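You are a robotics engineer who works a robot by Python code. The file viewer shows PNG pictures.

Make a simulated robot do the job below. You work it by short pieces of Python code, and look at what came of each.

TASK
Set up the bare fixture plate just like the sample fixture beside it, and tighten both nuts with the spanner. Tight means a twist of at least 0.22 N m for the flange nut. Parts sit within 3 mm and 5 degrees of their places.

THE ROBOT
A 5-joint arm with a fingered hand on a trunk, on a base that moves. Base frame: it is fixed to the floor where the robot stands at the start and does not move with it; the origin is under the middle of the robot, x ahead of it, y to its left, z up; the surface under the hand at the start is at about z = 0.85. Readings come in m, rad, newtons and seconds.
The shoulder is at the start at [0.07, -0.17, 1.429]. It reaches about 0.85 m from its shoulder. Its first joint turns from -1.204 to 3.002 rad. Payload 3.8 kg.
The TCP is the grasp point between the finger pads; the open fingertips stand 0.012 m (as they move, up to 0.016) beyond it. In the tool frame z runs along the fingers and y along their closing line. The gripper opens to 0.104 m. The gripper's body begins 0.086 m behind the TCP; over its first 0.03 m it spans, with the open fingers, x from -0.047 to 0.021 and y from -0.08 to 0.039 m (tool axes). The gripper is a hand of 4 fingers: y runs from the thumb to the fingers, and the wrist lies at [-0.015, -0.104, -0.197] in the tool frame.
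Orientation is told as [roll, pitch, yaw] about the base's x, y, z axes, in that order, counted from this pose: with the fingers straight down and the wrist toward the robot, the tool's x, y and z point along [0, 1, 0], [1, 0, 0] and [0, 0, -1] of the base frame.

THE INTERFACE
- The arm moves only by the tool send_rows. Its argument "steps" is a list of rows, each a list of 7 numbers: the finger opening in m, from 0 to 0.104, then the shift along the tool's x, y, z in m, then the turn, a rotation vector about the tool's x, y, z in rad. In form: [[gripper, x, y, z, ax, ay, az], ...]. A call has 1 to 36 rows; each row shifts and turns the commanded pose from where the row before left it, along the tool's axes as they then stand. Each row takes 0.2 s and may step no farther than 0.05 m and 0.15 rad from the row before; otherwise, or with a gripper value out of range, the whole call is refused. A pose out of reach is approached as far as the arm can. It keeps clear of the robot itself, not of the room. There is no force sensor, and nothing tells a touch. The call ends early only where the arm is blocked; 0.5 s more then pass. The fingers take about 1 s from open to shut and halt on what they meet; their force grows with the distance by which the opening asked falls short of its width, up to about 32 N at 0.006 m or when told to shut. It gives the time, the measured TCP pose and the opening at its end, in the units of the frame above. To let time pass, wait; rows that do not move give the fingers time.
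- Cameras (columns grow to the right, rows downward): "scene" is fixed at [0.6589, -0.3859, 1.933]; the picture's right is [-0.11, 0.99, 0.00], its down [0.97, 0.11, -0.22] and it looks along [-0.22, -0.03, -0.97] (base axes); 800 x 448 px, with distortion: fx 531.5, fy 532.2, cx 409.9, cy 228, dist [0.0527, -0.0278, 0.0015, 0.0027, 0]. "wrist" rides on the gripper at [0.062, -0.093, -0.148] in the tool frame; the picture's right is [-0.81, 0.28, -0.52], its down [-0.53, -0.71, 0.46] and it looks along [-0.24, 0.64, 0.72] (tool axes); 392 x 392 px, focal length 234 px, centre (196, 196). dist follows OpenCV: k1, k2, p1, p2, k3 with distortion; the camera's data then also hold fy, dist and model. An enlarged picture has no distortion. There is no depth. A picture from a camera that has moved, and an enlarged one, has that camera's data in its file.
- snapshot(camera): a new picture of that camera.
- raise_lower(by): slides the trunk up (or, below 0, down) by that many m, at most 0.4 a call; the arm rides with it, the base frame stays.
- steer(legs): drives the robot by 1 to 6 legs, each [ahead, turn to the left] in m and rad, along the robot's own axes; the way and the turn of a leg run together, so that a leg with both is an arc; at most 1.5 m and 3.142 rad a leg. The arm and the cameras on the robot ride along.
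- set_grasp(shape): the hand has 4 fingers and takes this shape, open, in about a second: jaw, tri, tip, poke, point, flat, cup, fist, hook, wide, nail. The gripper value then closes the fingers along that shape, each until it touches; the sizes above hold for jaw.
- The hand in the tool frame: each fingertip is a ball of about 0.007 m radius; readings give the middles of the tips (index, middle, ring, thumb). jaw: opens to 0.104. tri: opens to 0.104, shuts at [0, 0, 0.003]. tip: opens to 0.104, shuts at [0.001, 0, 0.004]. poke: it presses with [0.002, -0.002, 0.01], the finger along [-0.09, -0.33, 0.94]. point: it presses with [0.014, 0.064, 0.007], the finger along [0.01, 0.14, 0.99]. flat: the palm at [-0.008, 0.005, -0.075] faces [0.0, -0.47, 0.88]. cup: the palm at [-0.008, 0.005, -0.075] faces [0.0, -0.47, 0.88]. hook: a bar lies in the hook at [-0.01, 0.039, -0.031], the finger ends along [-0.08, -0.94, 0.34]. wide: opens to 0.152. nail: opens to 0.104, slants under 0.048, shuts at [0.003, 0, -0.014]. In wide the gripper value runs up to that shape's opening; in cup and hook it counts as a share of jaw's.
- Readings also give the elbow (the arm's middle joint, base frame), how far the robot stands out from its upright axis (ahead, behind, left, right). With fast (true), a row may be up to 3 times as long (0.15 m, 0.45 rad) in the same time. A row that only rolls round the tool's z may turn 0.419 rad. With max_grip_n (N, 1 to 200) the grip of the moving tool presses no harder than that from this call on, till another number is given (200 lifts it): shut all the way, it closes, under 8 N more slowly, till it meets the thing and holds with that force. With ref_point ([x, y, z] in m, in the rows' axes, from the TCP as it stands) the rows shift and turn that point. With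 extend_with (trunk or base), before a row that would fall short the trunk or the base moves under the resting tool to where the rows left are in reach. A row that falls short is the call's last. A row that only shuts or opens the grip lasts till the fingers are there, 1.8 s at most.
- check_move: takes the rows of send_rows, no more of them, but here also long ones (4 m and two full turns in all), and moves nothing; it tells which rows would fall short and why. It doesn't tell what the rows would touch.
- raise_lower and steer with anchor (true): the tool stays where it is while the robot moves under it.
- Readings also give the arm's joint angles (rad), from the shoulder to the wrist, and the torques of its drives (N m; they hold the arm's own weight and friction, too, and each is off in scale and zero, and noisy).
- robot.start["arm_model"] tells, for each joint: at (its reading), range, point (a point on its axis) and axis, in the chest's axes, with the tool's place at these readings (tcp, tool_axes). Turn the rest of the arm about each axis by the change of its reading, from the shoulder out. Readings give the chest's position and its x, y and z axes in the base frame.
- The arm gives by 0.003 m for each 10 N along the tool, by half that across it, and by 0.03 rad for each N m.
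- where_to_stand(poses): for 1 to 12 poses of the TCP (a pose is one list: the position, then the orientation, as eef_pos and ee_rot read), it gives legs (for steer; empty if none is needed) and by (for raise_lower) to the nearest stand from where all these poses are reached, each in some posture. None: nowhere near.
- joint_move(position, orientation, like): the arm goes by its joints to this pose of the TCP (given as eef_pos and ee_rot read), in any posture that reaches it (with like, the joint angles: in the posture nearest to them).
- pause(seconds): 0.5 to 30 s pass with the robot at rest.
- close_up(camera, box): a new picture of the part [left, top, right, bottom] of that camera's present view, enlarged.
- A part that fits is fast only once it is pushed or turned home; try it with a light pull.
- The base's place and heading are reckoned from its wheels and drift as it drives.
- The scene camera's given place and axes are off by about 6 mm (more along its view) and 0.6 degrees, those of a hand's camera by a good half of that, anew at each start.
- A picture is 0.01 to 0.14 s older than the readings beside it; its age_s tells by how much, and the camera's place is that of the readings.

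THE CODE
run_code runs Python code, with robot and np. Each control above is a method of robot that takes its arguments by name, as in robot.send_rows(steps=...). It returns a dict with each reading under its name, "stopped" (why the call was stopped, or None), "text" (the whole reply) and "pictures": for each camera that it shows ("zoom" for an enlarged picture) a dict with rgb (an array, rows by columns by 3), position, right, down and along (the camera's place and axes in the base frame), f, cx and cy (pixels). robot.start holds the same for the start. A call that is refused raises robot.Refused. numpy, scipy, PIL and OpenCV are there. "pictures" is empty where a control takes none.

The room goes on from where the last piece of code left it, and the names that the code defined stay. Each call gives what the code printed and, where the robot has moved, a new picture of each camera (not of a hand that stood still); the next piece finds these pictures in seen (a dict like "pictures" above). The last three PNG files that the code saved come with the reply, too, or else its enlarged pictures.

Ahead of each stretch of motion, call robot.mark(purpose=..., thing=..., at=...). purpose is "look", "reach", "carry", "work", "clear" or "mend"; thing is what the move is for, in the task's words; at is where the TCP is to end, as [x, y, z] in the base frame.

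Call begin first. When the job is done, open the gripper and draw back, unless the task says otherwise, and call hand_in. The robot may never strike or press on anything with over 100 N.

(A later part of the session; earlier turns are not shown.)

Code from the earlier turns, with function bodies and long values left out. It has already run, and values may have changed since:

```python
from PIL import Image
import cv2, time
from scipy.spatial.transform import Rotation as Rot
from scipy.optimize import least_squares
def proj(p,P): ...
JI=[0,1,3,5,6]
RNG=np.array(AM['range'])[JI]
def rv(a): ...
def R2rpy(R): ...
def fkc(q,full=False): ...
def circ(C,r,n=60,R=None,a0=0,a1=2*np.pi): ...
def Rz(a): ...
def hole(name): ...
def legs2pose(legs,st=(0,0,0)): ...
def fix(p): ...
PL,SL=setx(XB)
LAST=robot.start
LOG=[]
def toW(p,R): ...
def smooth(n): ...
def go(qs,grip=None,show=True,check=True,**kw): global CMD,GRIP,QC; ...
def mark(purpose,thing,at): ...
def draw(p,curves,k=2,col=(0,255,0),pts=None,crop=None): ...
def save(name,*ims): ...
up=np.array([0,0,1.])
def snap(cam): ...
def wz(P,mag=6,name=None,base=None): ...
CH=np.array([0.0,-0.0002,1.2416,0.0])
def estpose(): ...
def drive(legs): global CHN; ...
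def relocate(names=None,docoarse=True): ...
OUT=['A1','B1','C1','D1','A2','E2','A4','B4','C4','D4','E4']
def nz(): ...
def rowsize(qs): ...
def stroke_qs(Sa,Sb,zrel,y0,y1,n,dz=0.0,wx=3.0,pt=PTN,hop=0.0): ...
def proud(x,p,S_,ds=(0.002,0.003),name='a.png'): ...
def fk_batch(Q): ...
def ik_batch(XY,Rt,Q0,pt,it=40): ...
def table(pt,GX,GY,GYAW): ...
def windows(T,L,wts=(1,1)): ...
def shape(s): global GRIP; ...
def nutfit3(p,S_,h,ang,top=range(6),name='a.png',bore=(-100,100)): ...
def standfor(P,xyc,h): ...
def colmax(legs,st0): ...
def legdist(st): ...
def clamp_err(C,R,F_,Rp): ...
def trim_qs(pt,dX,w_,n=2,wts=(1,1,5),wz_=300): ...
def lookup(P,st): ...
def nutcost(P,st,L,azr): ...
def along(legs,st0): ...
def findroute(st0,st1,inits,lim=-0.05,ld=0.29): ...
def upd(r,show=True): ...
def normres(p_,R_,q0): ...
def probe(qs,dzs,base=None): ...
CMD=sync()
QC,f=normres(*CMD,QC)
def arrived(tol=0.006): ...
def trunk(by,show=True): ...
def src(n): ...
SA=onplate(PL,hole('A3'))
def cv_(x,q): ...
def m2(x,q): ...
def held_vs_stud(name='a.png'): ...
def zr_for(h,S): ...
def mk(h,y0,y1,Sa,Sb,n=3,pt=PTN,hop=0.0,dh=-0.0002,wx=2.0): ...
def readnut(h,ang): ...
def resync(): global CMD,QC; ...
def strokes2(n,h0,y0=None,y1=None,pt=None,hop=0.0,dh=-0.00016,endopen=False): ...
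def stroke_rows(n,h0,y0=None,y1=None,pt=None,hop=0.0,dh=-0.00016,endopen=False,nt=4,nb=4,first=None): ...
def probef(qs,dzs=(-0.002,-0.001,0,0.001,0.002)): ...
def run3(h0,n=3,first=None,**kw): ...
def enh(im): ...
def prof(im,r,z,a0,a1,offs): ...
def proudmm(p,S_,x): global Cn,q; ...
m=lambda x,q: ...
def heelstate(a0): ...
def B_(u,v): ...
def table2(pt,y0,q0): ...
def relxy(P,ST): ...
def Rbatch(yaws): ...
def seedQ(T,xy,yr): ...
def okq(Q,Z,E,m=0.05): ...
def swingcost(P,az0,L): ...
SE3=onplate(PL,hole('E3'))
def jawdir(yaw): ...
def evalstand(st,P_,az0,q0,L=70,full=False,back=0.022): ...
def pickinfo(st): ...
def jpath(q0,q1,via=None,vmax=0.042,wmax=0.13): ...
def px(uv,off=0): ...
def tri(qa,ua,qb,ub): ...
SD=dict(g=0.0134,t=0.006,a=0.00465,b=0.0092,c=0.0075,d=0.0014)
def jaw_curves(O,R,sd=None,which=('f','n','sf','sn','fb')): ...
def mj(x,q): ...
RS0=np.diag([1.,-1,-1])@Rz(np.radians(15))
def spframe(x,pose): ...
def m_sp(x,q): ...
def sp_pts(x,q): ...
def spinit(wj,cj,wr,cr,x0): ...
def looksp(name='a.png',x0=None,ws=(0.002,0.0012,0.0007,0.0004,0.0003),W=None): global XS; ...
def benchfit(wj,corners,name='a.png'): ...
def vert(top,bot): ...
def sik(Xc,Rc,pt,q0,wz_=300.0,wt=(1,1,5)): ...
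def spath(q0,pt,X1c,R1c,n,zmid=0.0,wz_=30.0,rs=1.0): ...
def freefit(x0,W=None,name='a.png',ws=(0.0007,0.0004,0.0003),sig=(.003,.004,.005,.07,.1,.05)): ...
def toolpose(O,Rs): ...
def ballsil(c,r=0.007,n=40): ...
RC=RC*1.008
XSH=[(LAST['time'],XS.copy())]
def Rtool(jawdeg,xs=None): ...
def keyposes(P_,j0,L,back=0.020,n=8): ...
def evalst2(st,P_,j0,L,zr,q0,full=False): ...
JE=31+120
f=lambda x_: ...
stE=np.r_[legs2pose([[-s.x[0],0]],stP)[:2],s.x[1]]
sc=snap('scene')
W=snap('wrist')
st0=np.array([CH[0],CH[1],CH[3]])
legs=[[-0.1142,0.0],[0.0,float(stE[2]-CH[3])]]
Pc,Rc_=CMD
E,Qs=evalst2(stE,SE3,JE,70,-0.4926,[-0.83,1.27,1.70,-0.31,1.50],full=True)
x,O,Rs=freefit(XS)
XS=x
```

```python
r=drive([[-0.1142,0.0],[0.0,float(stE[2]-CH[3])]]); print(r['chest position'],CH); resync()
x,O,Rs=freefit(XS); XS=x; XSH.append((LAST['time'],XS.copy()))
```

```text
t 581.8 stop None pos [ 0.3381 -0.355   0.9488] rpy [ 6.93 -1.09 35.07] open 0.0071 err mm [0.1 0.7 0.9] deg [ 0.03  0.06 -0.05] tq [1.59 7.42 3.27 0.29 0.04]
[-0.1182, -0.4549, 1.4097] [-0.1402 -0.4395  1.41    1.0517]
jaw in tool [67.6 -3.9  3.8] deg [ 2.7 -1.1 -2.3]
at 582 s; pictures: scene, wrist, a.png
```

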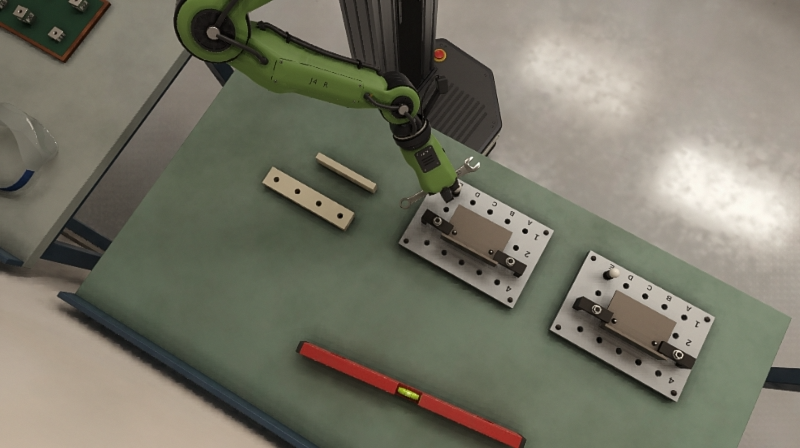

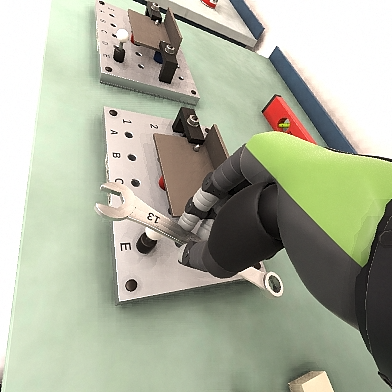

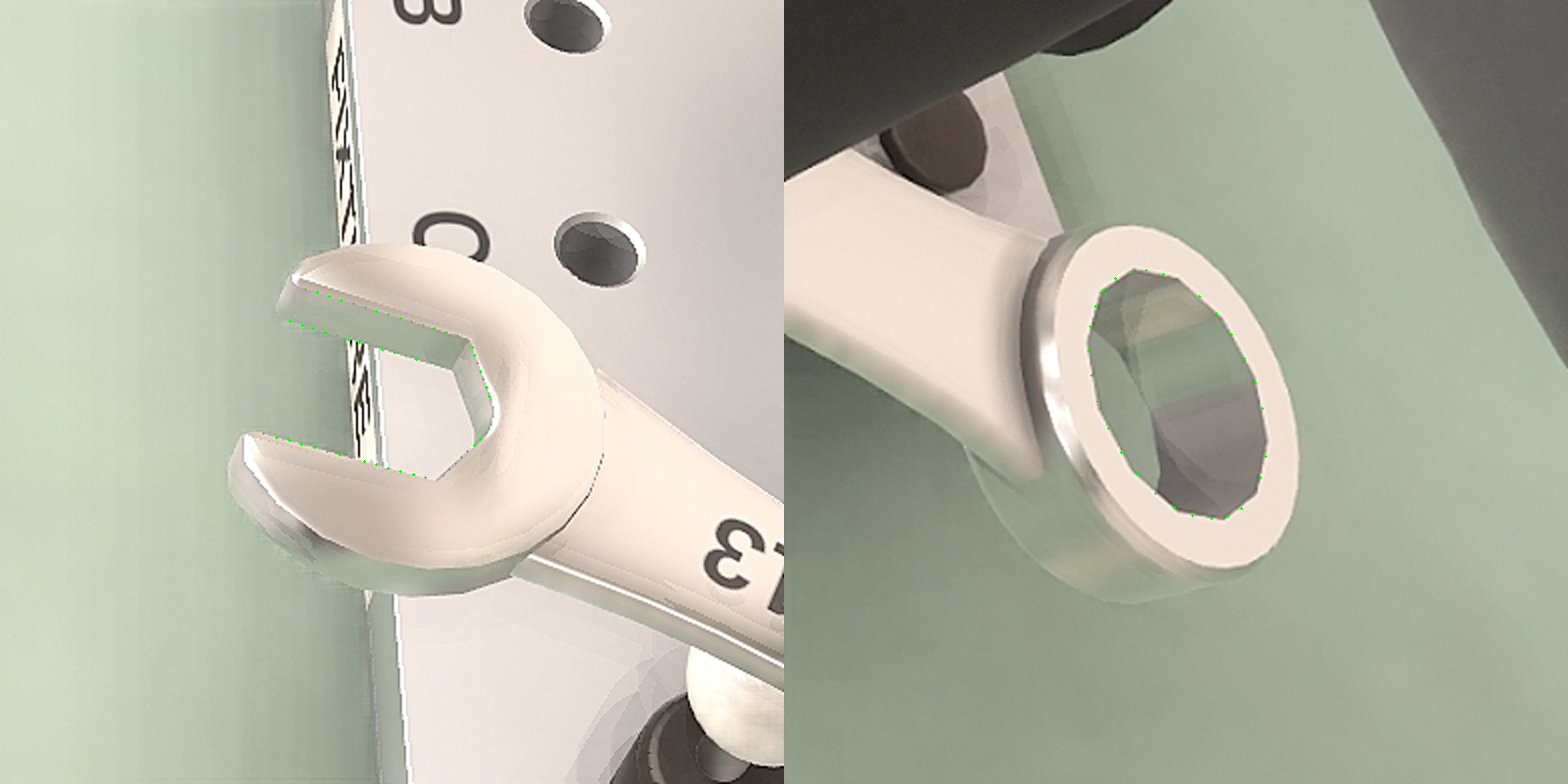

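```python
W=snap('wrist')
im=draw(W,[circ(PL[:3]+Rz(PL[3])@hole(h),0.004,8,np.eye(3)) for h in OUT],k=3); save('a.png',im)
print(inspect_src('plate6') if 'inspect_src' in globals() else '')
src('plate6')
```

```text
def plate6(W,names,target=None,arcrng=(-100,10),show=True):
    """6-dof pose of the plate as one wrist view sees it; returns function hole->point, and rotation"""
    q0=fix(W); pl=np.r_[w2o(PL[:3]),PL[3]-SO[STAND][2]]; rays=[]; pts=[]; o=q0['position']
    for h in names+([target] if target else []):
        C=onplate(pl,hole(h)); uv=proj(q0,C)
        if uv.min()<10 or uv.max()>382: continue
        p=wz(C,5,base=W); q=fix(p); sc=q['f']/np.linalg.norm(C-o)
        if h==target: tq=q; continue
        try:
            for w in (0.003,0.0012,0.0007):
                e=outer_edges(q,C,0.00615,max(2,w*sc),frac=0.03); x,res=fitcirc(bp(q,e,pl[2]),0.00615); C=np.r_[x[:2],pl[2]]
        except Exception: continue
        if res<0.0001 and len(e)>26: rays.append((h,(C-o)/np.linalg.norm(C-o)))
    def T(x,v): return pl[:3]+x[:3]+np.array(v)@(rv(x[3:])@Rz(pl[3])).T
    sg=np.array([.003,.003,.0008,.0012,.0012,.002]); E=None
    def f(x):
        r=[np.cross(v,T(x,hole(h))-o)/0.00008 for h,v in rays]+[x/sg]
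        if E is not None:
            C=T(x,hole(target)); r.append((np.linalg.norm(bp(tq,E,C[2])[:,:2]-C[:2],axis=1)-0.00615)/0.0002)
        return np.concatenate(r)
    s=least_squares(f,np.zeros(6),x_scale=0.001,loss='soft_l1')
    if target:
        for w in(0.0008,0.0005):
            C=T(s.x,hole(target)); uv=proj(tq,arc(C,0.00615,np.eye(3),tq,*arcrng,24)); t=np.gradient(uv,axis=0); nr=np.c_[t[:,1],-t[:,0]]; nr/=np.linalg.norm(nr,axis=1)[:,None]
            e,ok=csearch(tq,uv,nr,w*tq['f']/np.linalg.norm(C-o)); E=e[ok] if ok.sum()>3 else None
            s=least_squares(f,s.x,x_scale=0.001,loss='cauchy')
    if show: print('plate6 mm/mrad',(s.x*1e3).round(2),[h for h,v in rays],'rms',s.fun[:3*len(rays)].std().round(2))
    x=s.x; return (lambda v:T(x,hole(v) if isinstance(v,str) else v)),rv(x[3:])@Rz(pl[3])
at 582 s; pictures: a.png
```

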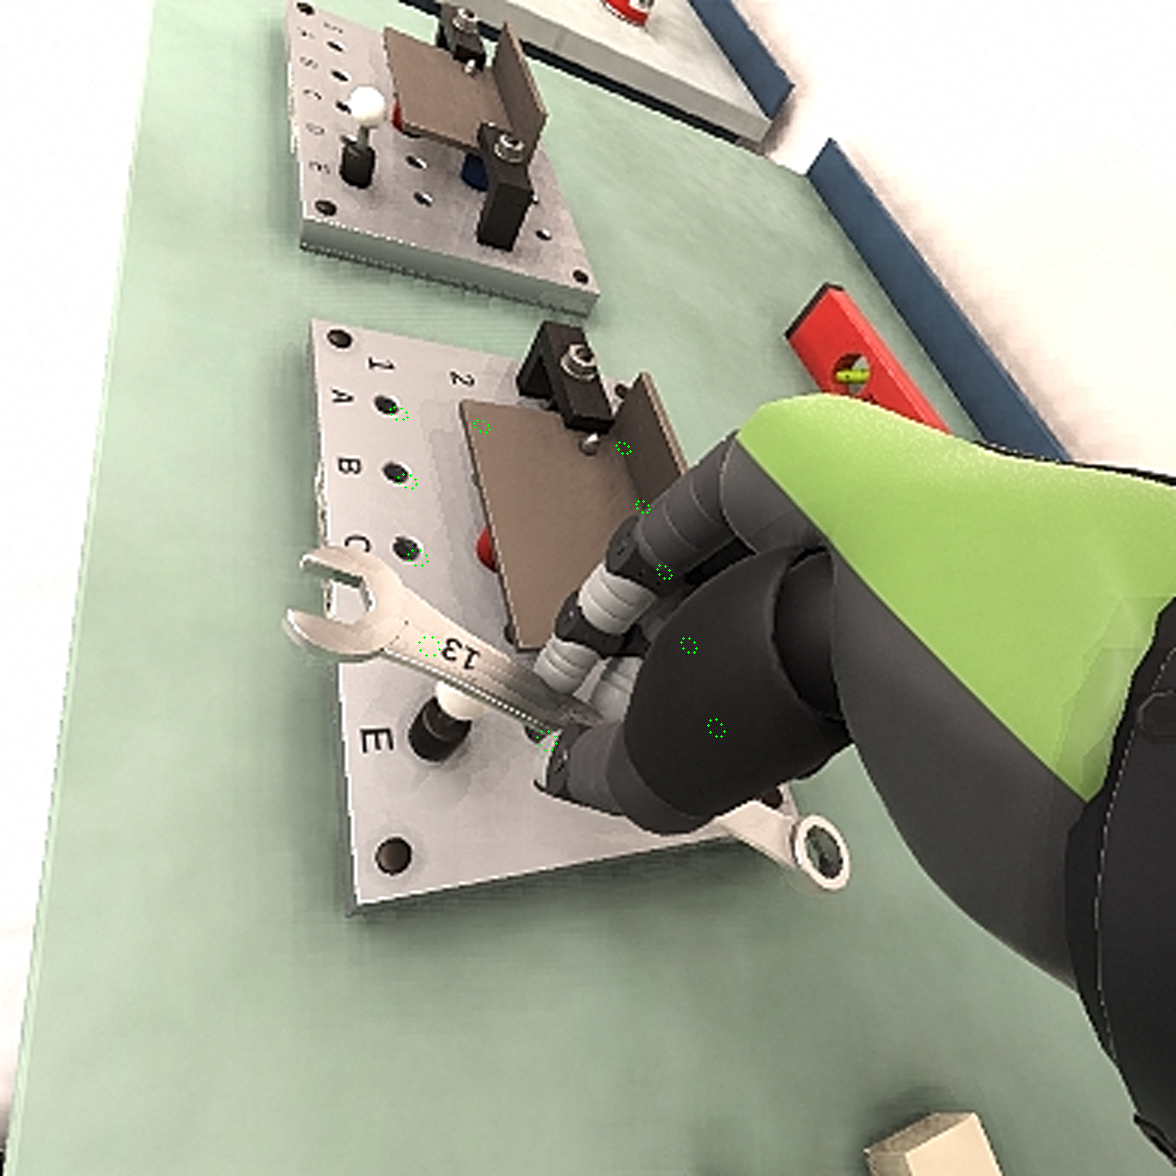

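```python
relocate(['A1','B1','C1'])
W=snap('wrist')
im=draw(W,[circ(PL[:3]+Rz(PL[3])@hole(h),0.004,8,np.eye(3)) for h in OUT]+[circ(SA+0.051*up,0.003,8,np.eye(3))],k=3); save('a.png',im)
st=np.array([CH[0],CH[1],CH[3]])
for zr in (-0.50,-0.4926,-0.485,-0.478):
    E,Qs=evalst2(st,SE3,JE,70,zr,[-0.83,1.27,1.70,-0.31,1.50],full=True); print(zr,np.linalg.norm(E,axis=1).round(2))
```

```text
coarse (np.float64(435.67795503252097), array([-0.003,  0.006,  0.   ]), np.float64(0.009999999999999974))
plate6 mm/mrad [ 2.01  0.02 -0.03 -0.24  0.09  3.13] ['A1', 'B1', 'C1'] rms 0.26
plate6 mm/mrad [ 0.04  0.04 -0.02 -0.1   0.04  0.78] ['A1', 'B1', 'C1'] rms 0.11
true stand [-0.1414 -0.4375] 59.460461805109944 [-0.4575 -0.2839]
-0.5 [2.98 0.69 0.48 0.48 0.34 1.78 3.37 0.43 0.79]
-0.4926 [1.75 0.06 0.43 0.9  0.26 1.18 2.06 0.75 0.16]
-0.485 [0.13 1.16 0.29 1.34 0.89 0.56 0.33 1.07 0.5 ]
-0.478 [1.99 2.83 0.01 1.74 1.49 0.03 1.87 1.32 1.11]
at 582 s; pictures: a.png
```

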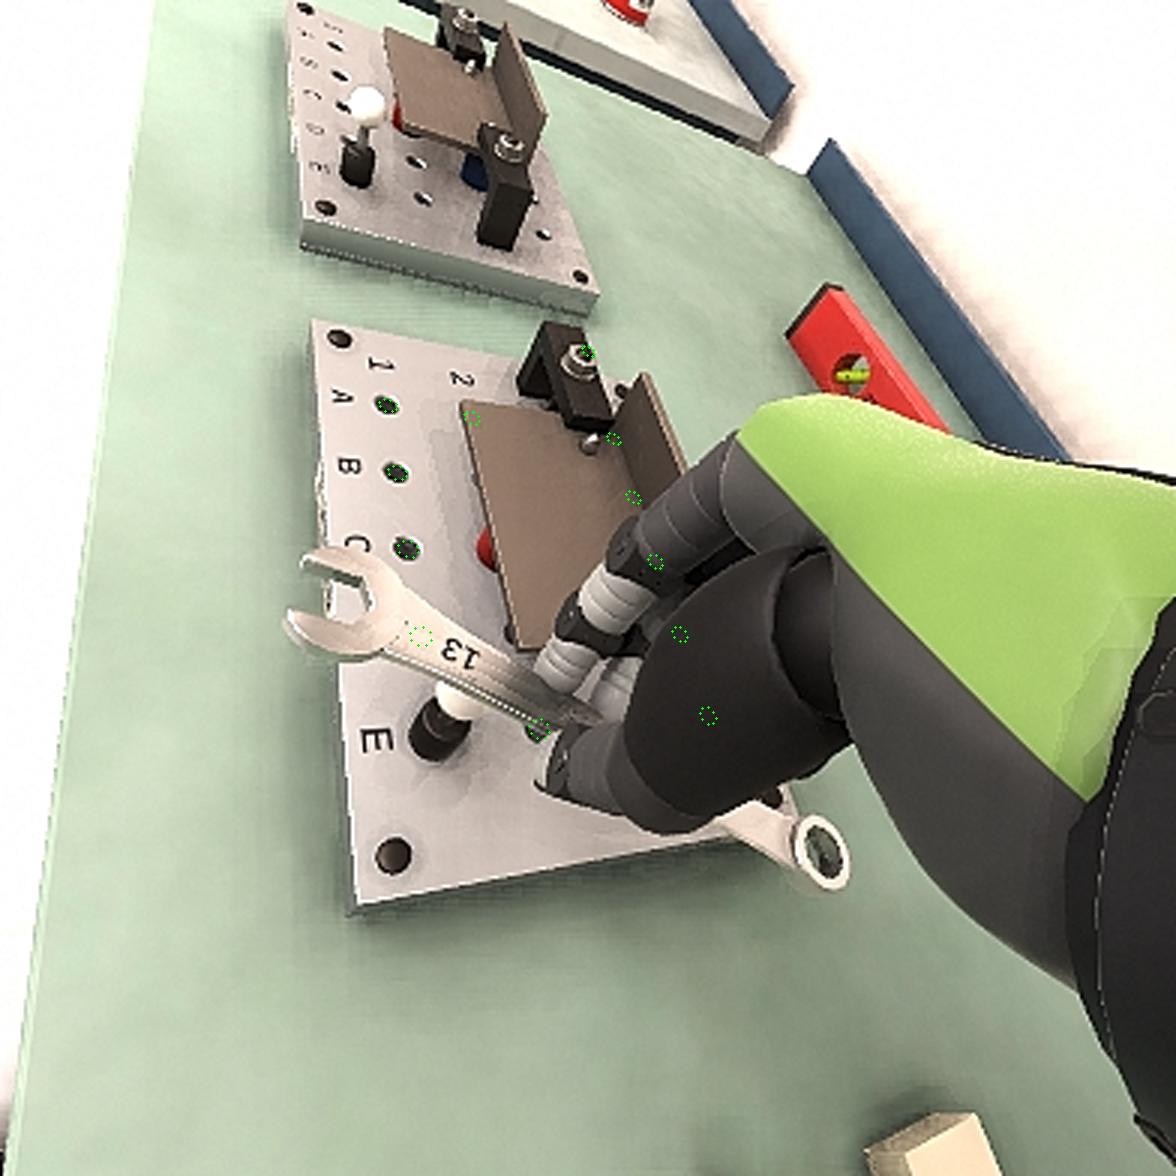

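```python
E1=PL[:3]+Rz(PL[3])@hole('E1'); q=fix(W)
hs=np.arange(0.02,0.07,0.001); uv=proj(q,E1+hs[:,None]*up); i=np.linalg.norm(uv-np.array([462,695])/3,axis=1).argmin(); print('ball centre h',hs[i],uv[i]*3)
def sp_pts(xs=None):
    xs=XS if xs is None else xs; Rs=rv(xs[3:])@RS0
    a=np.linspace(0,2*np.pi,16,endpoint=False)
    head=np.c_[0.0145*np.cos(a)-0.003,0.0145*np.sin(a),np.full(16,-0.005)]
    hd=np.array([RC*s+[0,0,-0.006] for s in np.linspace(0.12,0.9,14)]); hd=np.vstack([hd+[0.0016,0.006,0],hd-[0.0016,0.006,0]])
    ring=RC+np.c_[0.011*np.cos(a),0.011*np.sin(a),np.full(16,-0.009)]
    fing=np.array([[0.009,0.012,0.013],[-0.009,0.013,0.012],[0,-0.011,0.014],[0.017,0.012,0.005],[0.009,0.022,0.005],[0,-0.02,0.005],[0.009,-0.011,0.005]])
    return np.vstack([xs[:3]+np.vstack([head,hd,ring])@Rs.T,fing])
RP=Rz(PL[3])
def boxd(P,c,h): d=np.abs(P-c)-h; return np.linalg.norm(np.maximum(d,0),axis=1)+np.minimum(d.max(1),0)
def clear_(q,dz=0.0):
    P,R=toW(*fkc(q)); X=(P+dz*up+sp_pts()@R.T-PL[:3])@RP; e=hole('E3'); a=hole('A3'); b=hole('E1')
    o={'wall':boxd(X,np.array([e[0]+0.0185,0,0.043]),np.array([0.002,0.061,0.018])).min(),
       'studE':boxd(X,e+[0,0,0.0255],np.array([0.007,0.007,0.0255])).min(),'studA':boxd(X,a+[0,0,0.0255],np.array([0.007,0.007,0.0255])).min(),
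       'clE':boxd(X,e+[0,0,0.02],np.array([0.011,0.032,0.02])).min(),'clA':boxd(X,a+[0,0,0.02],np.array([0.011,0.032,0.02])).min(),
       'ball':boxd(X,b+[0,0,0.027],np.array([0.008,0.008,0.027])).min()}
    return o
print(hole('E3'),hole('A3'),hole('E1'))
def dirv(j): return np.array([np.cos(np.radians(j)),np.sin(np.radians(j)),0])
def jawq(X,j,q0,wz_=300.):
    A=Rz(CH[3]); return sik(A.T@(X-CH[:3]),A.T@Rtool(j),XS[:3],q0,wz_=wz_)
qa,ea,da=jawq(SE3-0.026*dirv(JE)+0.072*up,JE,Qs[6]); qb,eb,db=jawq(SE3-0.022*dirv(JE)+0.0535*up,JE,Qs[6]); print(qa,ea,qb,eb)
from scipy.interpolate import CubicSpline
def via_path(Q,T,n):
    cs=CubicSpline(T,np.array(Q),bc_type='natural'); return [cs(s*T[-1]) for s in smooth(n)]
A=Rz(CH[3]); qs1,info=spath(QC,XS[:3],A.T@(SE3-0.026*dirv(JE)+0.072*up-CH[:3]),A.T@Rtool(JE),10,zmid=0.0,wz_=100.)
print(info.round(1))
qs=via_path([QC,qs1[4],qa,qb],[0,0.42,0.85,1.0],13)
for q_ in qs:
    P,R=toW(*fkc(q_)); print((P+R@XS[:3]).round(4),{k:round(v*1e3) for k,v in clear_(q_).items()})
print(probef(qs),rowsize(qs))
```

```text
ball centre h 0.034000000000000016 [461.8923 695.3681]
[ 0.   -0.08  0.  ] [0.   0.08 0.  ] [-0.08 -0.08  0.  ]
[-0.9492  1.4877  1.5893 -0.1029  1.7614] [ 4.5416  4.0436 -0.1204] [-0.8359  1.3109  1.6357 -0.2361  1.5287] [-0.7853 -0.1944  0.0084]
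[[  0.3  -0.1  -0. ]
 [  1.   -0.4  -0. ]
 [  2.1  -1.   -0. ]
 [  3.8  -2.7  -0.1]
 [  3.6  -8.   -0.2]
 [  2.7 -12.7  -0.3]
 [  2.3 -16.   -0.3]
 [  2.2 -18.3  -0.4]
 [  2.2 -19.7  -0.4]
 [  2.2 -20.6  -0. ]]
[ 0.3008 -0.311   0.9519] {'wall': 74, 'studE': 44, 'studA': 167, 'clE': 33, 'clA': 145, 'ball': 18}
[ 0.3089 -0.3181  0.9517] {'wall': 68, 'studE': 38, 'studA': 168, 'clE': 36, 'clA': 145, 'ball': 21}
[ 0.3201 -0.326   0.9518] {'wall': 59, 'studE': 33, 'studA': 166, 'clE': 35, 'clA': 145, 'ball': 22}
[ 0.3336 -0.3329  0.9515] {'wall': 49, 'studE': 30, 'studA': 160, 'clE': 36, 'clA': 138, 'ball': 22}
[ 0.3496 -0.3377  0.9496] {'wall': 37, 'studE': 25, 'studA': 152, 'clE': 35, 'clA': 130, 'ball': 20}
[ 0.3684 -0.341   0.9457] {'wall': 26, 'studE': 21, 'studA': 142, 'clE': 30, 'clA': 119, 'ball': 23}
[ 0.3894 -0.3462  0.9424] {'wall': 23, 'studE': 16, 'studA': 135, 'clE': 26, 'clA': 112, 'ball': 40}
[ 0.4091 -0.3551  0.943 ] {'wall': 8, 'studE': 18, 'studA': 134, 'clE': 26, 'clA': 112, 'ball': 61}
[ 0.4234 -0.3656  0.9447] {'wall': 8, 'studE': 19, 'studA': 139, 'clE': 29, 'clA': 116, 'ball': 78}
[ 0.4305 -0.3734  0.9421] {'wall': 10, 'studE': 19, 'studA': 144, 'clE': 28, 'clA': 121, 'ball': 87}
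[ 0.4311 -0.3753  0.9347] {'wall': 11, 'studE': 13, 'studA': 145, 'clE': 21, 'clA': 121, 'ball': 87}
[ 0.429  -0.3735  0.9275] {'wall': 9, 'studE': 6, 'studA': 143, 'clE': 13, 'clA': 119, 'ball': 85}
[ 0.4271 -0.3717  0.9233] {'wall': 8, 'studE': 3, 'studA': 142, 'clE': 8, 'clA': 117, 'ball': 82}
['-2:ok', '-1:ok', '0:ok', '1:ok', '2:7, 8, 9, 10'] (np.float64(0.0239), np.float64(0.065))
at 582 s; pictures: scene, wrist
```

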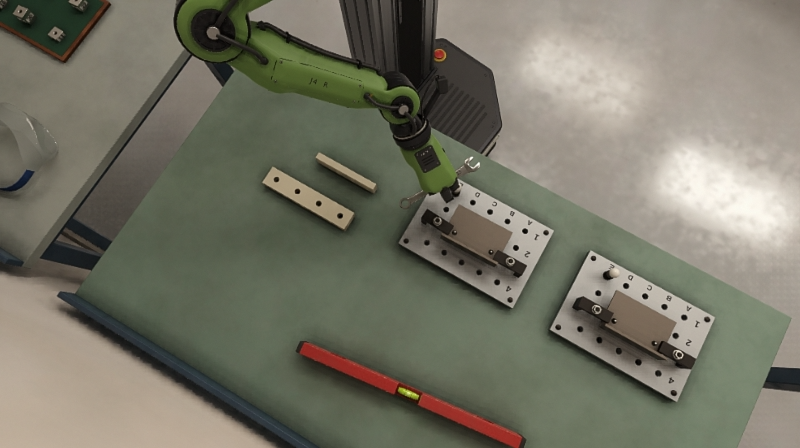

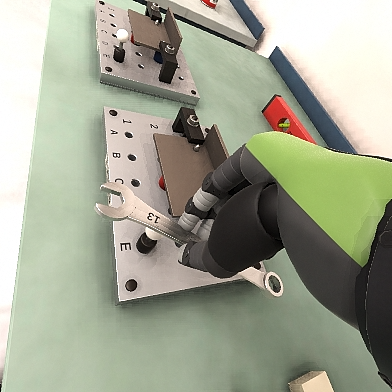

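```python
qm,em,dm=jawq(np.array([0.372,-0.358,0.949]),128,qs1[5]); print(qm,em)
qa,ea,da=jawq(SE3-0.027*dirv(JE)+0.071*up+np.array([-0.004,-0.005,0]),JE-2,Qs[6]); qb,eb,db=jawq(SE3-0.025*dirv(JE)+0.0535*up,JE,Qs[6]); print(qa,ea,qb,eb)
qs=via_path([QC,qm,qa,qb],[0,0.45,0.83,1.0],12)
for q_ in qs:
    P,R=toW(*fkc(q_)); print((P+R@XS[:3]).round(4),{k:round(v*1e3) for k,v in clear_(q_).items()})
pf=probef(qs); print(pf,rowsize(qs))
if all(p.endswith('ok') for p in pf[1:4]) and min(min(clear_(q_).values()) for q_ in qs)>0.0045:
    mark('carry','spanner',toW(*fkc(qb))[0]); go(qs); resync()
    x,O,Rs=freefit(XS)
```

```text
[-1.019   1.4853  2.0982 -0.9682  2.0184] [ 1.9824 -4.8497  0.1167]
[-0.9712  1.4915  1.5713 -0.0657  1.8176] [ 6.1845  6.2669 -0.1808] [-0.8347  1.3114  1.6256 -0.2266  1.5288] [-0.8578 -0.2235  0.0094]
[ 0.3013 -0.3131  0.9522] {'wall': 77, 'studE': 46, 'studA': 171, 'clE': 36, 'clA': 149, 'ball': 20}
[ 0.3107 -0.3244  0.9533] {'wall': 73, 'studE': 46, 'studA': 173, 'clE': 40, 'clA': 152, 'ball': 23}
[ 0.324  -0.3384  0.9558] {'wall': 71, 'studE': 47, 'studA': 172, 'clE': 44, 'clA': 150, 'ball': 26}
[ 0.3406 -0.3507  0.9581] {'wall': 72, 'studE': 53, 'studA': 170, 'clE': 46, 'clA': 148, 'ball': 28}
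[ 0.3599 -0.3573  0.9549] {'wall': 58, 'studE': 37, 'studA': 162, 'clE': 43, 'clA': 140, 'ball': 30}
[ 0.3814 -0.3579  0.9432] {'wall': 35, 'studE': 17, 'studA': 150, 'clE': 28, 'clA': 126, 'ball': 38}
[ 0.4023 -0.3608  0.9346] {'wall': 15, 'studE': 7, 'studA': 142, 'clE': 18, 'clA': 118, 'ball': 55}
[ 0.4182 -0.3701  0.9377] {'wall': 10, 'studE': 12, 'studA': 145, 'clE': 22, 'clA': 121, 'ball': 74}
[ 0.4272 -0.3789  0.9409] {'wall': 15, 'studE': 18, 'studA': 150, 'clE': 27, 'clA': 127, 'ball': 86}
[ 0.4304 -0.3798  0.9352] {'wall': 15, 'studE': 14, 'studA': 149, 'clE': 22, 'clA': 125, 'ball': 89}
[ 0.4305 -0.3762  0.9276] {'wall': 11, 'studE': 8, 'studA': 146, 'clE': 14, 'clA': 121, 'ball': 87}
[ 0.4298 -0.3732  0.9233] {'wall': 8, 'studE': 6, 'studA': 143, 'clE': 9, 'clA': 118, 'ball': 85}
['-2:ok', '-1:ok', '0:ok', '1:7, 8, 9, 10', '2:7, 8, 9, 10, 11, 12'] (np.float64(0.0316), np.float64(0.153))
at 582 s; pictures: scene, wrist
```

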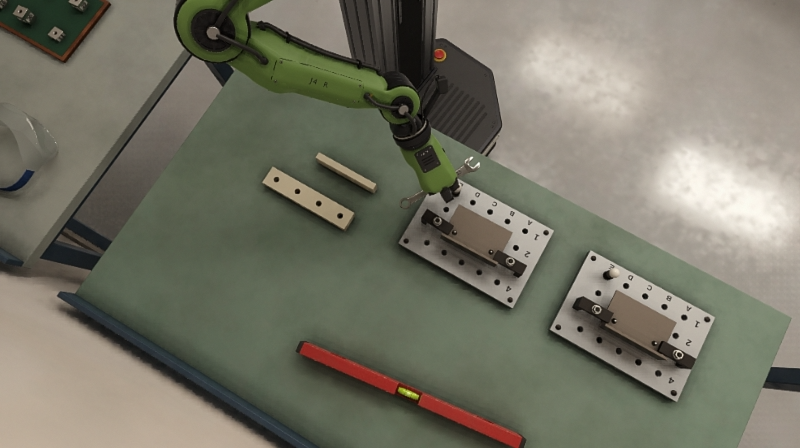

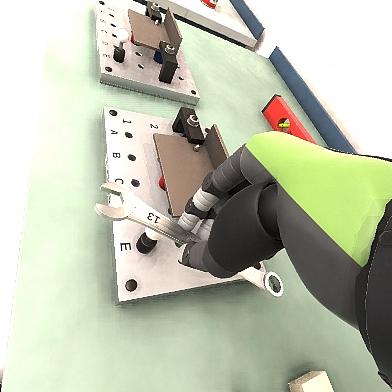

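```python
def jawpath(vias,T,j1,n,q0=None,wz_=100.):
    """jaw origin along a spline through world points, ending level with the jaw toward j1"""
    q_=QC if q0 is None else q0; P0,R0=toW(*fkc(q_)); X0=P0+R0@XS[:3]; cs=CubicSpline(T,np.array([X0]+list(vias)),bc_type='natural')
    w_=Rot.from_matrix(Rtool(j1)@R0.T).as_rotvec(); A=Rz(CH[3]); out=[]; inf=[]
    for s_ in smooth(n):
        q_,e_,d_=sik(A.T@(cs(s_)-CH[:3]),A.T@rv(w_*s_)@R0,XS[:3],q_,wz_=wz_ if s_<1 else 300.); out.append(q_); inf.append(e_)
    return out,np.array(inf)
qs,inf=jawpath([np.array([0.372,-0.350,0.947]),np.array([0.421,-0.373,0.936]),SE3-0.025*dirv(JE)+0.0535*up],[0,0.45,0.83,1],JE,12,wz_=25.)
for q_,e_ in zip(qs,inf):
    P,R=toW(*fkc(q_)); print((P+R@XS[:3]).round(4),q_.round(2),e_.round(1),{k:round(v*1e3) for k,v in clear_(q_).items() if v<0.04})
pf=probef(qs); print(pf,rowsize(qs))
```

```text
[ 0.3019 -0.31    0.9518] [-0.85  1.18  2.12 -0.74  1.59] [ 0.4 -0.1  0. ] {'clE': 30, 'ball': 17}
[ 0.3122 -0.316   0.951 ] [-0.88  1.25  2.09 -0.71  1.65] [ 1.2 -0.5  0. ] {'studE': 33, 'clE': 29, 'ball': 18}
[ 0.3263 -0.3242  0.9498] [-0.92  1.36  2.06 -0.66  1.73] [ 2.7 -1.4  0. ] {'studE': 23, 'clE': 26, 'ball': 19}
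[ 0.3431 -0.3338  0.9475] [-0.98  1.48  2.02 -0.65  1.82] [ 4.1 -3.9  0.1] {'wall': 37, 'studE': 19, 'clE': 26, 'ball': 18}
[ 0.3613 -0.3441  0.9444] [-1.    1.53  2.01 -0.71  1.81] [ 3.8 -8.8  0.2] {'wall': 32, 'studE': 21, 'clE': 29, 'ball': 19}
[ 0.38   -0.3543  0.9419] [-1.    1.55  1.99 -0.76  1.77] [  3.1 -13.    0.2] {'wall': 35, 'studE': 18, 'clE': 28, 'ball': 35}
[ 0.3973 -0.3632  0.939 ] [-1.    1.57  1.96 -0.75  1.73] [  2.9 -15.4   0.3] {'wall': 20, 'studE': 11, 'clE': 22}
[ 0.4112 -0.3696  0.9391] [-0.97  1.48  1.64 -0.13  1.82] [ 6.   4.9 -0.1] {'wall': 13, 'studE': 12, 'clE': 23}
[ 0.4206 -0.3729  0.9352] [-0.95  1.46  1.64 -0.18  1.75] [ 4.2  2.3 -0.1] {'wall': 11, 'studE': 10, 'clE': 20}
[ 0.4257 -0.3736  0.9303] [-0.9   1.4   1.64 -0.22  1.65] [ 1.9  0.6 -0. ] {'wall': 10, 'studE': 6, 'clE': 16}
[ 0.4285 -0.3734  0.9259] [-0.86  1.34  1.63 -0.23  1.57] [ 0.  0. -0.] {'wall': 9, 'studE': 5, 'clE': 11}
[ 0.4298 -0.3732  0.9233] [-0.83  1.31  1.63 -0.23  1.53] [-0.9 -0.2  0. ] {'wall': 8, 'studE': 6, 'clE': 9}
['-2:8', '-1:8, 9', '0:8, 9', '1:8, 9, 10', '2:8, 9, 10, 11'] (np.float64(0.0293), np.float64(0.348))
at 582 s; pictures: scene, wrist
```

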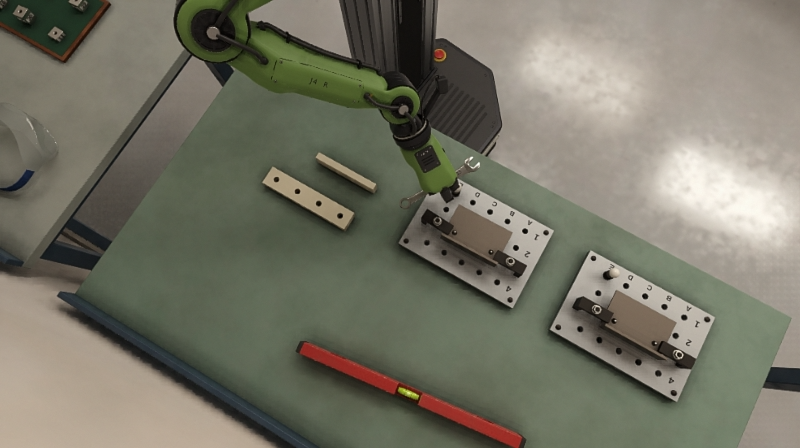

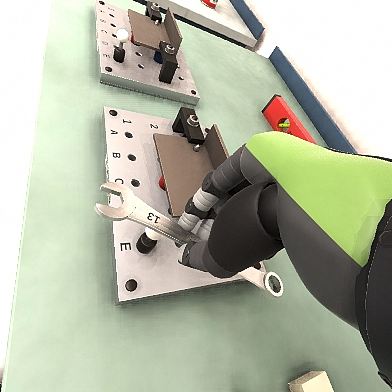

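```python
def bez(q0,a,b,q1,n): return [(1-s)**3*q0+3*s*(1-s)**2*a+3*s*s*(1-s)*b+s**3*q1 for s in smooth(n)]
def optpath(q0,q1,n=12,cl=0.014,dz=0.0,fn=None):
    fn=fn or (lambda q_:min(clear_(q_,dz).values())); c0,c1=fn(q0),fn(q1); ss=smooth(n); lim=np.minimum(cl,np.minimum(c0+ss*0.06,c1+(1-ss)*0.03))-1e-4
    x0=np.r_[q0+(q1-q0)/3,q0+2*(q1-q0)/3]
    def f(x):
        qs=bez(q0,x[:5],x[5:],q1,n); return np.r_[(x-x0)*1.0,[max(0,l-fn(q_))*400 for q_,l in zip(qs,lim)]]
    s=least_squares(f,x0); return bez(q0,s.x[:5],s.x[5:],q1,n)
qs=optpath(QC,qb,12)
for q_ in qs:
    P,R=toW(*fkc(q_)); print((P+R@XS[:3]).round(4),q_.round(2),{k:round(v*1e3) for k,v in clear_(q_).items() if v<0.04})
pf=probef(qs); print(pf,rowsize(qs))
```

```text
[ 0.2818 -0.3102  0.9528] [-0.87  1.17  2.15 -0.72  1.54] {'clE': 34, 'ball': 15}
[ 0.2603 -0.3178  0.953 ] [-0.92  1.23  2.16 -0.65  1.52] {'clE': 34, 'ball': 22}
[ 0.2423 -0.3294  0.9515] [-0.97  1.3   2.14 -0.54  1.5 ] {'clE': 33, 'ball': 29}
[ 0.2377 -0.343   0.9477] [-1.02  1.38  2.09 -0.41  1.48] {'clE': 27, 'ball': 32}
[ 0.252  -0.3553  0.9428] [-1.04  1.46  2.01 -0.28  1.47] {'clE': 17, 'ball': 27}
[ 0.2841 -0.3632  0.9394] [-1.04  1.52  1.9  -0.17  1.47] {'studE': 33, 'clE': 14, 'ball': 24}
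[ 0.3267 -0.3667  0.9391] [-1.02  1.55  1.79 -0.09  1.47] {'studE': 14, 'clE': 14, 'ball': 17}
[ 0.3692 -0.3681  0.9405] [-0.98  1.54  1.7  -0.05  1.49] {'wall': 19, 'studE': 16, 'clE': 24, 'ball': 32}
[ 0.4026 -0.37    0.94  ] [-0.93  1.5   1.64 -0.07  1.5 ] {'wall': 19, 'studE': 13, 'clE': 24}
[ 0.422  -0.3721  0.9354] [-0.89  1.43  1.62 -0.12  1.51] {'wall': 9, 'studE': 9, 'clE': 20}
[ 0.4291 -0.3732  0.9284] [-0.85  1.36  1.62 -0.18  1.52] {'wall': 8, 'studE': 6, 'clE': 14}
[ 0.4298 -0.3732  0.9233] [-0.83  1.31  1.63 -0.23  1.53] {'wall': 8, 'studE': 6, 'clE': 9}
['-2:ok', '-1:ok', '0:ok', '1:ok', '2:6, 7, 8, 9'] (np.float64(0.043), np.float64(0.133))
at 582 s; pictures: scene, wrist
```

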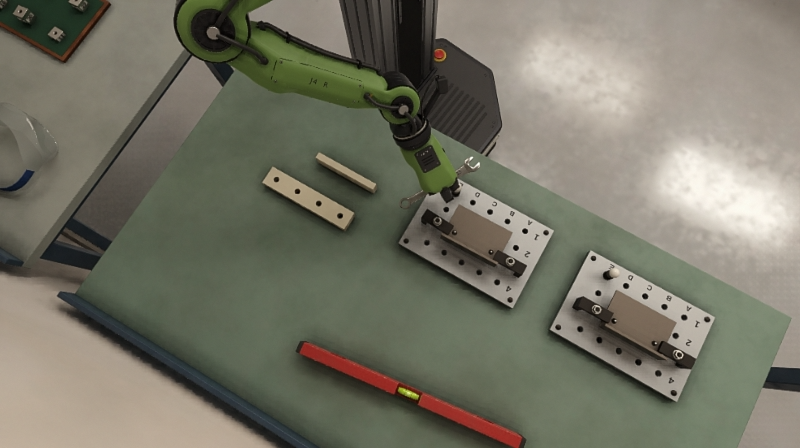

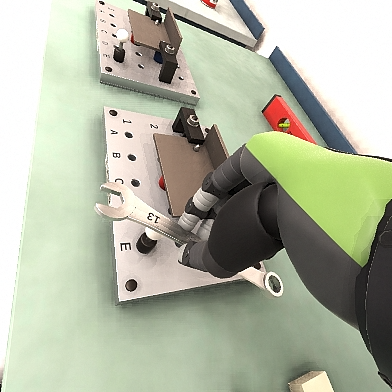

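```python
def optpath(q0,q1,n=12,cl=0.014,dz=0.0,fn=None,ws=25.):
    fn=fn or (lambda q_:min(clear_(q_,dz).values())); c0,c1=fn(q0),fn(q1); ss=smooth(n); lim=np.minimum(cl,np.minimum(c0+ss*0.06,c1+(1-ss)*0.03))-1e-4
    x0=np.r_[q0+(q1-q0)/3,q0+2*(q1-q0)/3]; p0,p1=fkc(q0)[0],fkc(q1)[0]
    def f(x):
        qs=bez(q0,x[:5],x[5:],q1,n); return np.r_[(x-x0)*1.0,[max(0,l-fn(q_))*400 for q_,l in zip(qs,lim)],np.ravel([(fkc(q_)[0]-p0-(p1-p0)*s_)[:2]*ws for q_,s_ in zip(qs,ss)])]
    s=least_squares(f,x0); return bez(q0,s.x[:5],s.x[5:],q1,n)
def showpath(qs):
    for q_ in qs:
        P,R=toW(*fkc(q_)); print((P+R@XS[:3]).round(4),q_.round(2),np.degrees(R2rpy(R)).round(0),{k:round(v*1e3) for k,v in clear_(q_).items() if v<0.03})
    pf=probef(qs); print(pf,rowsize(qs)); return pf
qs=optpath(QC,qb,12); pf=showpath(qs)
if all(p.endswith('ok') for p in pf[1:4]) and min(min(clear_(q_).values()) for q_ in qs)>0.0045:
    mark('carry','spanner',toW(*fkc(qb))[0]); go(qs); resync()
    x,O,Rs=freefit(XS)
```

```text
[ 0.2991 -0.3078  0.952 ] [-0.85  1.18  2.11 -0.71  1.56] [ 7. -1. 37.] {'clE': 28, 'ball': 15}
[ 0.3042 -0.3116  0.9515] [-0.87  1.25  2.07 -0.62  1.57] [ 7. -1. 41.] {'clE': 26, 'ball': 18}
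[ 0.3114 -0.3192  0.9505] [-0.91  1.35  2.03 -0.53  1.59] [ 5.  0. 46.] {'studE': 25, 'clE': 27, 'ball': 18}
[ 0.3208 -0.3291  0.9487] [-0.95  1.46  1.98 -0.44  1.62] [ 3.  2. 51.] {'studE': 17, 'clE': 26, 'ball': 18}
[ 0.3327 -0.3387  0.9462] [-1.    1.57  1.93 -0.39  1.65] [ 1.  4. 55.] {'studE': 15, 'clE': 26, 'ball': 16}
[ 0.3478 -0.3462  0.9433] [-1.04  1.66  1.88 -0.35  1.67] [-2.  6. 58.] {'wall': 23, 'studE': 13, 'clE': 24, 'ball': 13}
[ 0.3666 -0.352   0.941 ] [-1.06  1.7   1.84 -0.33  1.68] [-4.  7. 58.] {'wall': 14, 'studE': 17, 'clE': 25, 'ball': 22}
[ 0.3881 -0.3576  0.9397] [-1.04  1.68  1.79 -0.32  1.67] [-5.  6. 57.] {'wall': 23, 'studE': 13, 'clE': 23}
[ 0.4087 -0.3642  0.9383] [-1.    1.6   1.74 -0.3   1.64] [-5.  4. 53.] {'wall': 11, 'studE': 11, 'clE': 22}
[ 0.4231 -0.3705  0.9346] [-0.94  1.49  1.69 -0.27  1.6 ] [-4.  1. 49.] {'wall': 8, 'studE': 8, 'clE': 19}
[ 0.4291 -0.3734  0.9284] [-0.87  1.38  1.65 -0.24  1.56] [-1. -2. 46.] {'wall': 9, 'studE': 6, 'clE': 13}
[ 0.4298 -0.3732  0.9233] [-0.83  1.31  1.63 -0.23  1.53] [ 1. -4. 44.] {'wall': 8, 'studE': 6, 'clE': 9}
['-2:ok', '-1:ok', '0:ok', '1:ok', '2:5, 10'] (np.float64(0.0217), np.float64(0.101))
t 584.6 stop None pos [ 0.4795 -0.4199  0.9259] rpy [ 0.97 -3.61 43.69] open 0.0077 err mm [ 0.3 -0.3 -0.4] deg [0.09 0.03 0.06] tq [2.38 9.63 0.93 0.   0.02]
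jaw in tool [67.6 -6.9 -0. ] deg [ 7.9  0.6 -3.4]
at 585 s; pictures: scene, wrist, a.png
```

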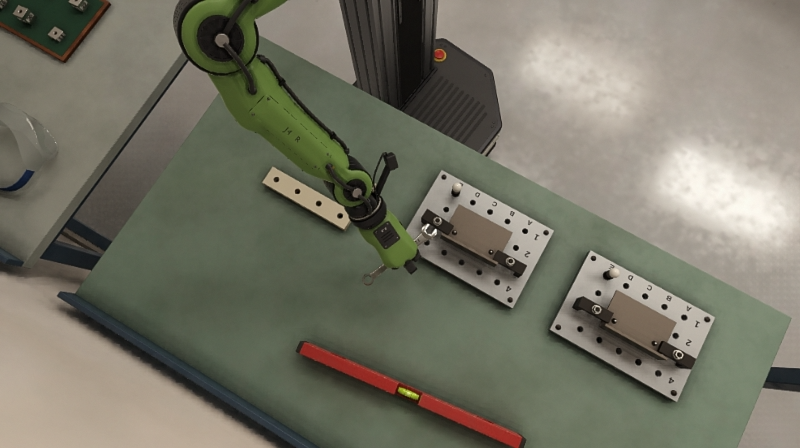

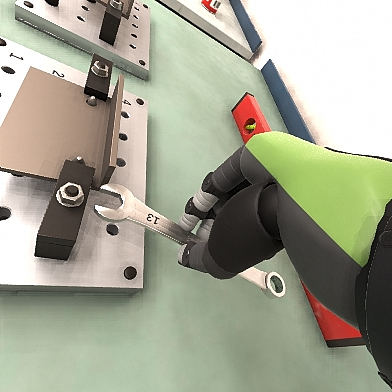

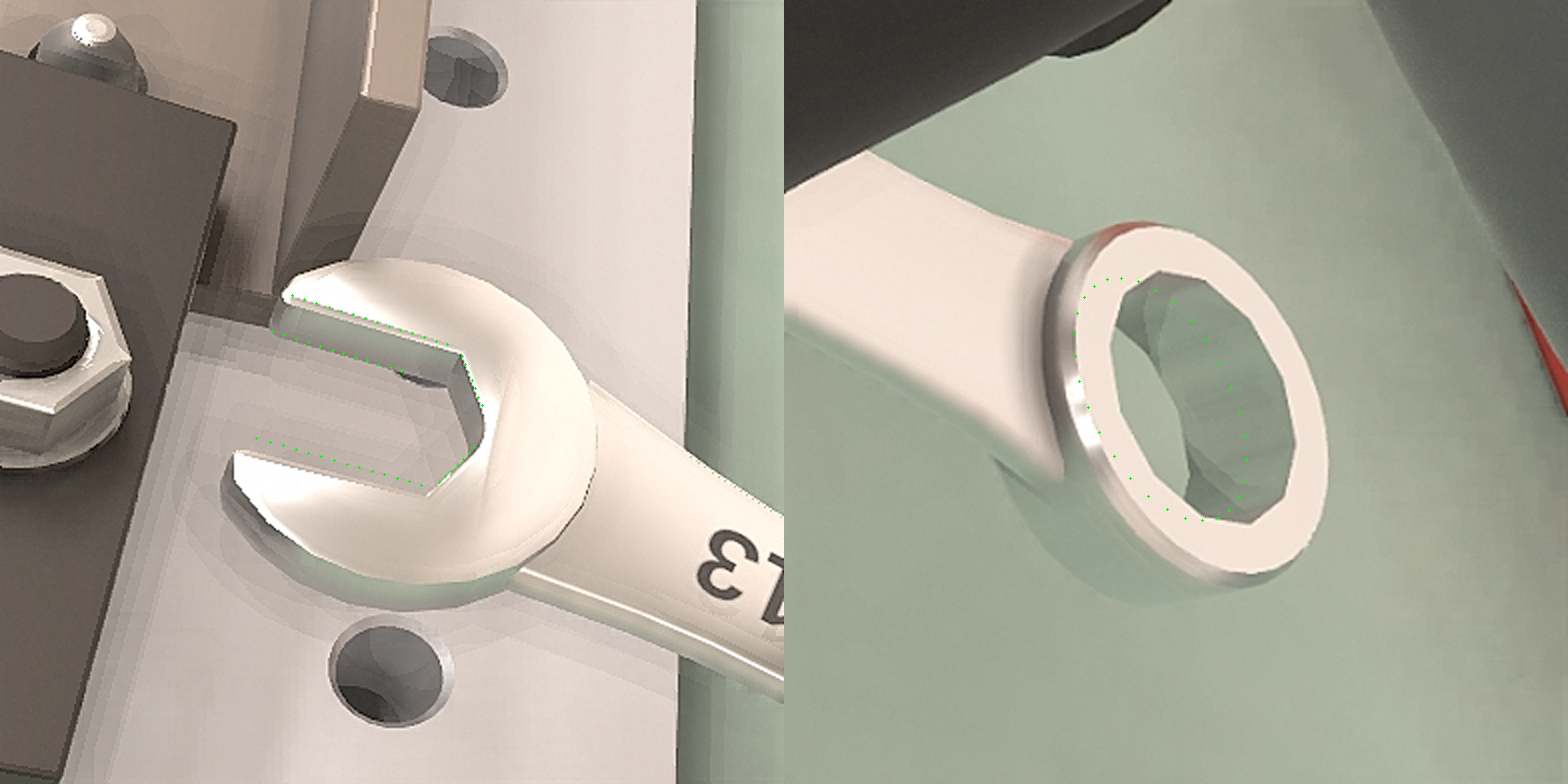

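```python
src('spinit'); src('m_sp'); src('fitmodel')
W=snap('wrist'); P,R=estpose(); O,Rs=spframe(XS,(P,R)); wj=wz(O,4.5,base=W); wr=wz(O+Rs@RC,7,base=W)
x=spinit(wj,[(292,296),(462,353),(430,495),(237,452)],wr,(1204,397),XS)
print(x)
```

```text
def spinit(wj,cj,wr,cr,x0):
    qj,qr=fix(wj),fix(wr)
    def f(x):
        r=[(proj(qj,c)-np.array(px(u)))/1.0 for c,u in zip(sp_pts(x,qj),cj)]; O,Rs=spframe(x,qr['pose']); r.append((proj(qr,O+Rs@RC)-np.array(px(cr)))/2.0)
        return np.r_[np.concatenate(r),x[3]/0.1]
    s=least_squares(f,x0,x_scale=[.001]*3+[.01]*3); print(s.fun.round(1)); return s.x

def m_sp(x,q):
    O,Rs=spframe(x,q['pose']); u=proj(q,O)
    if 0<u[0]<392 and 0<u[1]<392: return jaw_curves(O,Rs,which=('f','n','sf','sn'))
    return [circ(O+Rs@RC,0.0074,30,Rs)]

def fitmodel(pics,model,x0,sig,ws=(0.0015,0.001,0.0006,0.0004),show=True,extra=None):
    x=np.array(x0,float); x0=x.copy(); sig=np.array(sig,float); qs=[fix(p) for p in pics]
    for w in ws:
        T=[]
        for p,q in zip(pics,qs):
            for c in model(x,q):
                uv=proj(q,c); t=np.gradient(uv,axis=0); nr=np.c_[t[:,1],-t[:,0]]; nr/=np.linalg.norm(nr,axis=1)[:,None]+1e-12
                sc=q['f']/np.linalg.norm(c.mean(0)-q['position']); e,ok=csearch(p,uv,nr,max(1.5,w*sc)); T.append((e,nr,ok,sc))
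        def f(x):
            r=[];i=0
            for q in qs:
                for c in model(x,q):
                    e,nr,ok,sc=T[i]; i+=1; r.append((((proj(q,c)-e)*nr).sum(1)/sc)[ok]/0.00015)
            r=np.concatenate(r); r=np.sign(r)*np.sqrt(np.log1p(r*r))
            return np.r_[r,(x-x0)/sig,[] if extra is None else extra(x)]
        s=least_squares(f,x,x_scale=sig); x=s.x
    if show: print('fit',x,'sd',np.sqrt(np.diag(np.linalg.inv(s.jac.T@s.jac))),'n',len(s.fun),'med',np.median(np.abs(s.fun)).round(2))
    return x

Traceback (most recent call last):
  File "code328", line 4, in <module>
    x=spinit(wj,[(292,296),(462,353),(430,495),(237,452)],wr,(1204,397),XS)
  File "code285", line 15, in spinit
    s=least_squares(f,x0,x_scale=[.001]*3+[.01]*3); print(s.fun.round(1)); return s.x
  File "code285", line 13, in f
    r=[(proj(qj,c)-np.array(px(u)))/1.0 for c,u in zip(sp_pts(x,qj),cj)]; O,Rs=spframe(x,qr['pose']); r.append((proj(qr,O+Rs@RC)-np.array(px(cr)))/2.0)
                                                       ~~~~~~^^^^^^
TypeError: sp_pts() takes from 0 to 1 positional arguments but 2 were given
at 585 s; pictures: 3617_zoom.png, 3618_zoom.png
```

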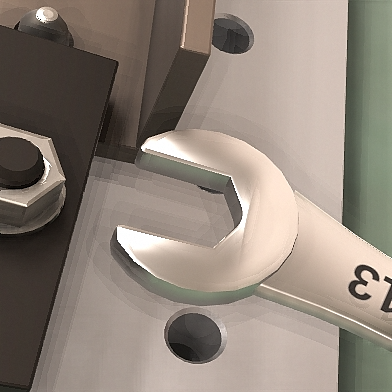

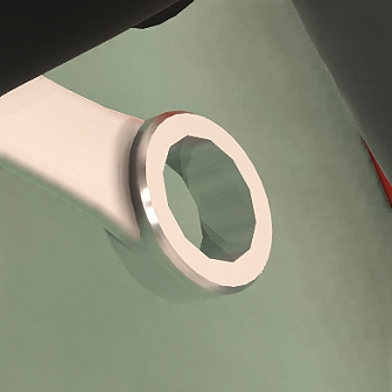

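```python
hull_pts=sp_pts
def sp_pts(x,q):
    O,Rs=spframe(x,q['pose']); g=SD['g']/2; return O+np.array([[SD['b'],-g,0],[-SD['a'],-g,0],[-SD['a'],g,0],[SD['b'],g,0]])@Rs.T
def clear_(q,dz=0.0):
    P,R=toW(*fkc(q)); X=(P+dz*up+hull_pts()@R.T-PL[:3])@RP; e=hole('E3'); a=hole('A3'); b=hole('E1')
    return {'wall':boxd(X,np.array([e[0]+0.0185,0,0.043]),np.array([0.002,0.061,0.018])).min(),
       'studE':boxd(X,e+[0,0,0.0255],np.array([0.007,0.007,0.0255])).min(),'studA':boxd(X,a+[0,0,0.0255],np.array([0.007,0.007,0.0255])).min(),
       'clE':boxd(X,e+[0,0,0.02],np.array([0.011,0.032,0.02])).min(),'clA':boxd(X,a+[0,0,0.02],np.array([0.011,0.032,0.02])).min(),
       'ball':boxd(X,b+[0,0,0.022],np.array([0.008,0.008,0.022])).min()}
x=spinit(wj,[(292,296),(462,353),(430,495),(237,452)],wr,(1204,397),XS) if False else spinit(wj,[(292,296),(462,353),(430,495),(237,452)],wr,(1204-784,397),XS)
print((x[:3]*1e3).round(1),np.degrees(x[3:]).round(1))
x,O,Rs=freefit(x,sig=(.002,.002,.003,.05,.05,.03))
print(LAST['fingertips'],LAST['opening'])
print([ (l['time'],l['opening'],l['fingertips']) for l in LOG[-4:]])
```

```text
[-2.5  1.9  1.  -2.  -0.9  0.8  2.4 -0.9 -0.   0.3 -0.4]
[67.5 -4.2  5.5] [-2.2 -2.5 -2.2]
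jaw in tool [67.4 -5.8  3.4] deg [ 0.5 -1.7 -2.9]
[[0.0096, 0.011, 0.0041], [-0.0095, 0.0118, 0.0038], [-0.0246, -0.0043, -0.0665], [-0.0006, -0.0131, 0.0035]] 0.0077
[(576.7, 0.0071, [[0.009, 0.012, 0.005], [-0.0086, 0.0132, 0.0035], [-0.0246, -0.0043, -0.0665], [-0.0008, -0.0107, 0.0025]]), (578.0, 0.0071, [[0.009, 0.012, 0.005], [-0.0086, 0.0132, 0.0035], [-0.0246, -0.0043, -0.0665], [-0.0008, -0.0107, 0.0025]]), (581.8, 0.0071, [[0.009, 0.012, 0.005], [-0.0086, 0.0132, 0.0035], [-0.0246, -0.0043, -0.0665], [-0.0008, -0.0107, 0.0025]]), (584.6, 0.0077, [[0.0096, 0.011, 0.0041], [-0.0095, 0.0118, 0.0038], [-0.0246, -0.0043, -0.0665], [-0.0006, -0.0131, 0.0035]])]
at 585 s; pictures: a.png
```

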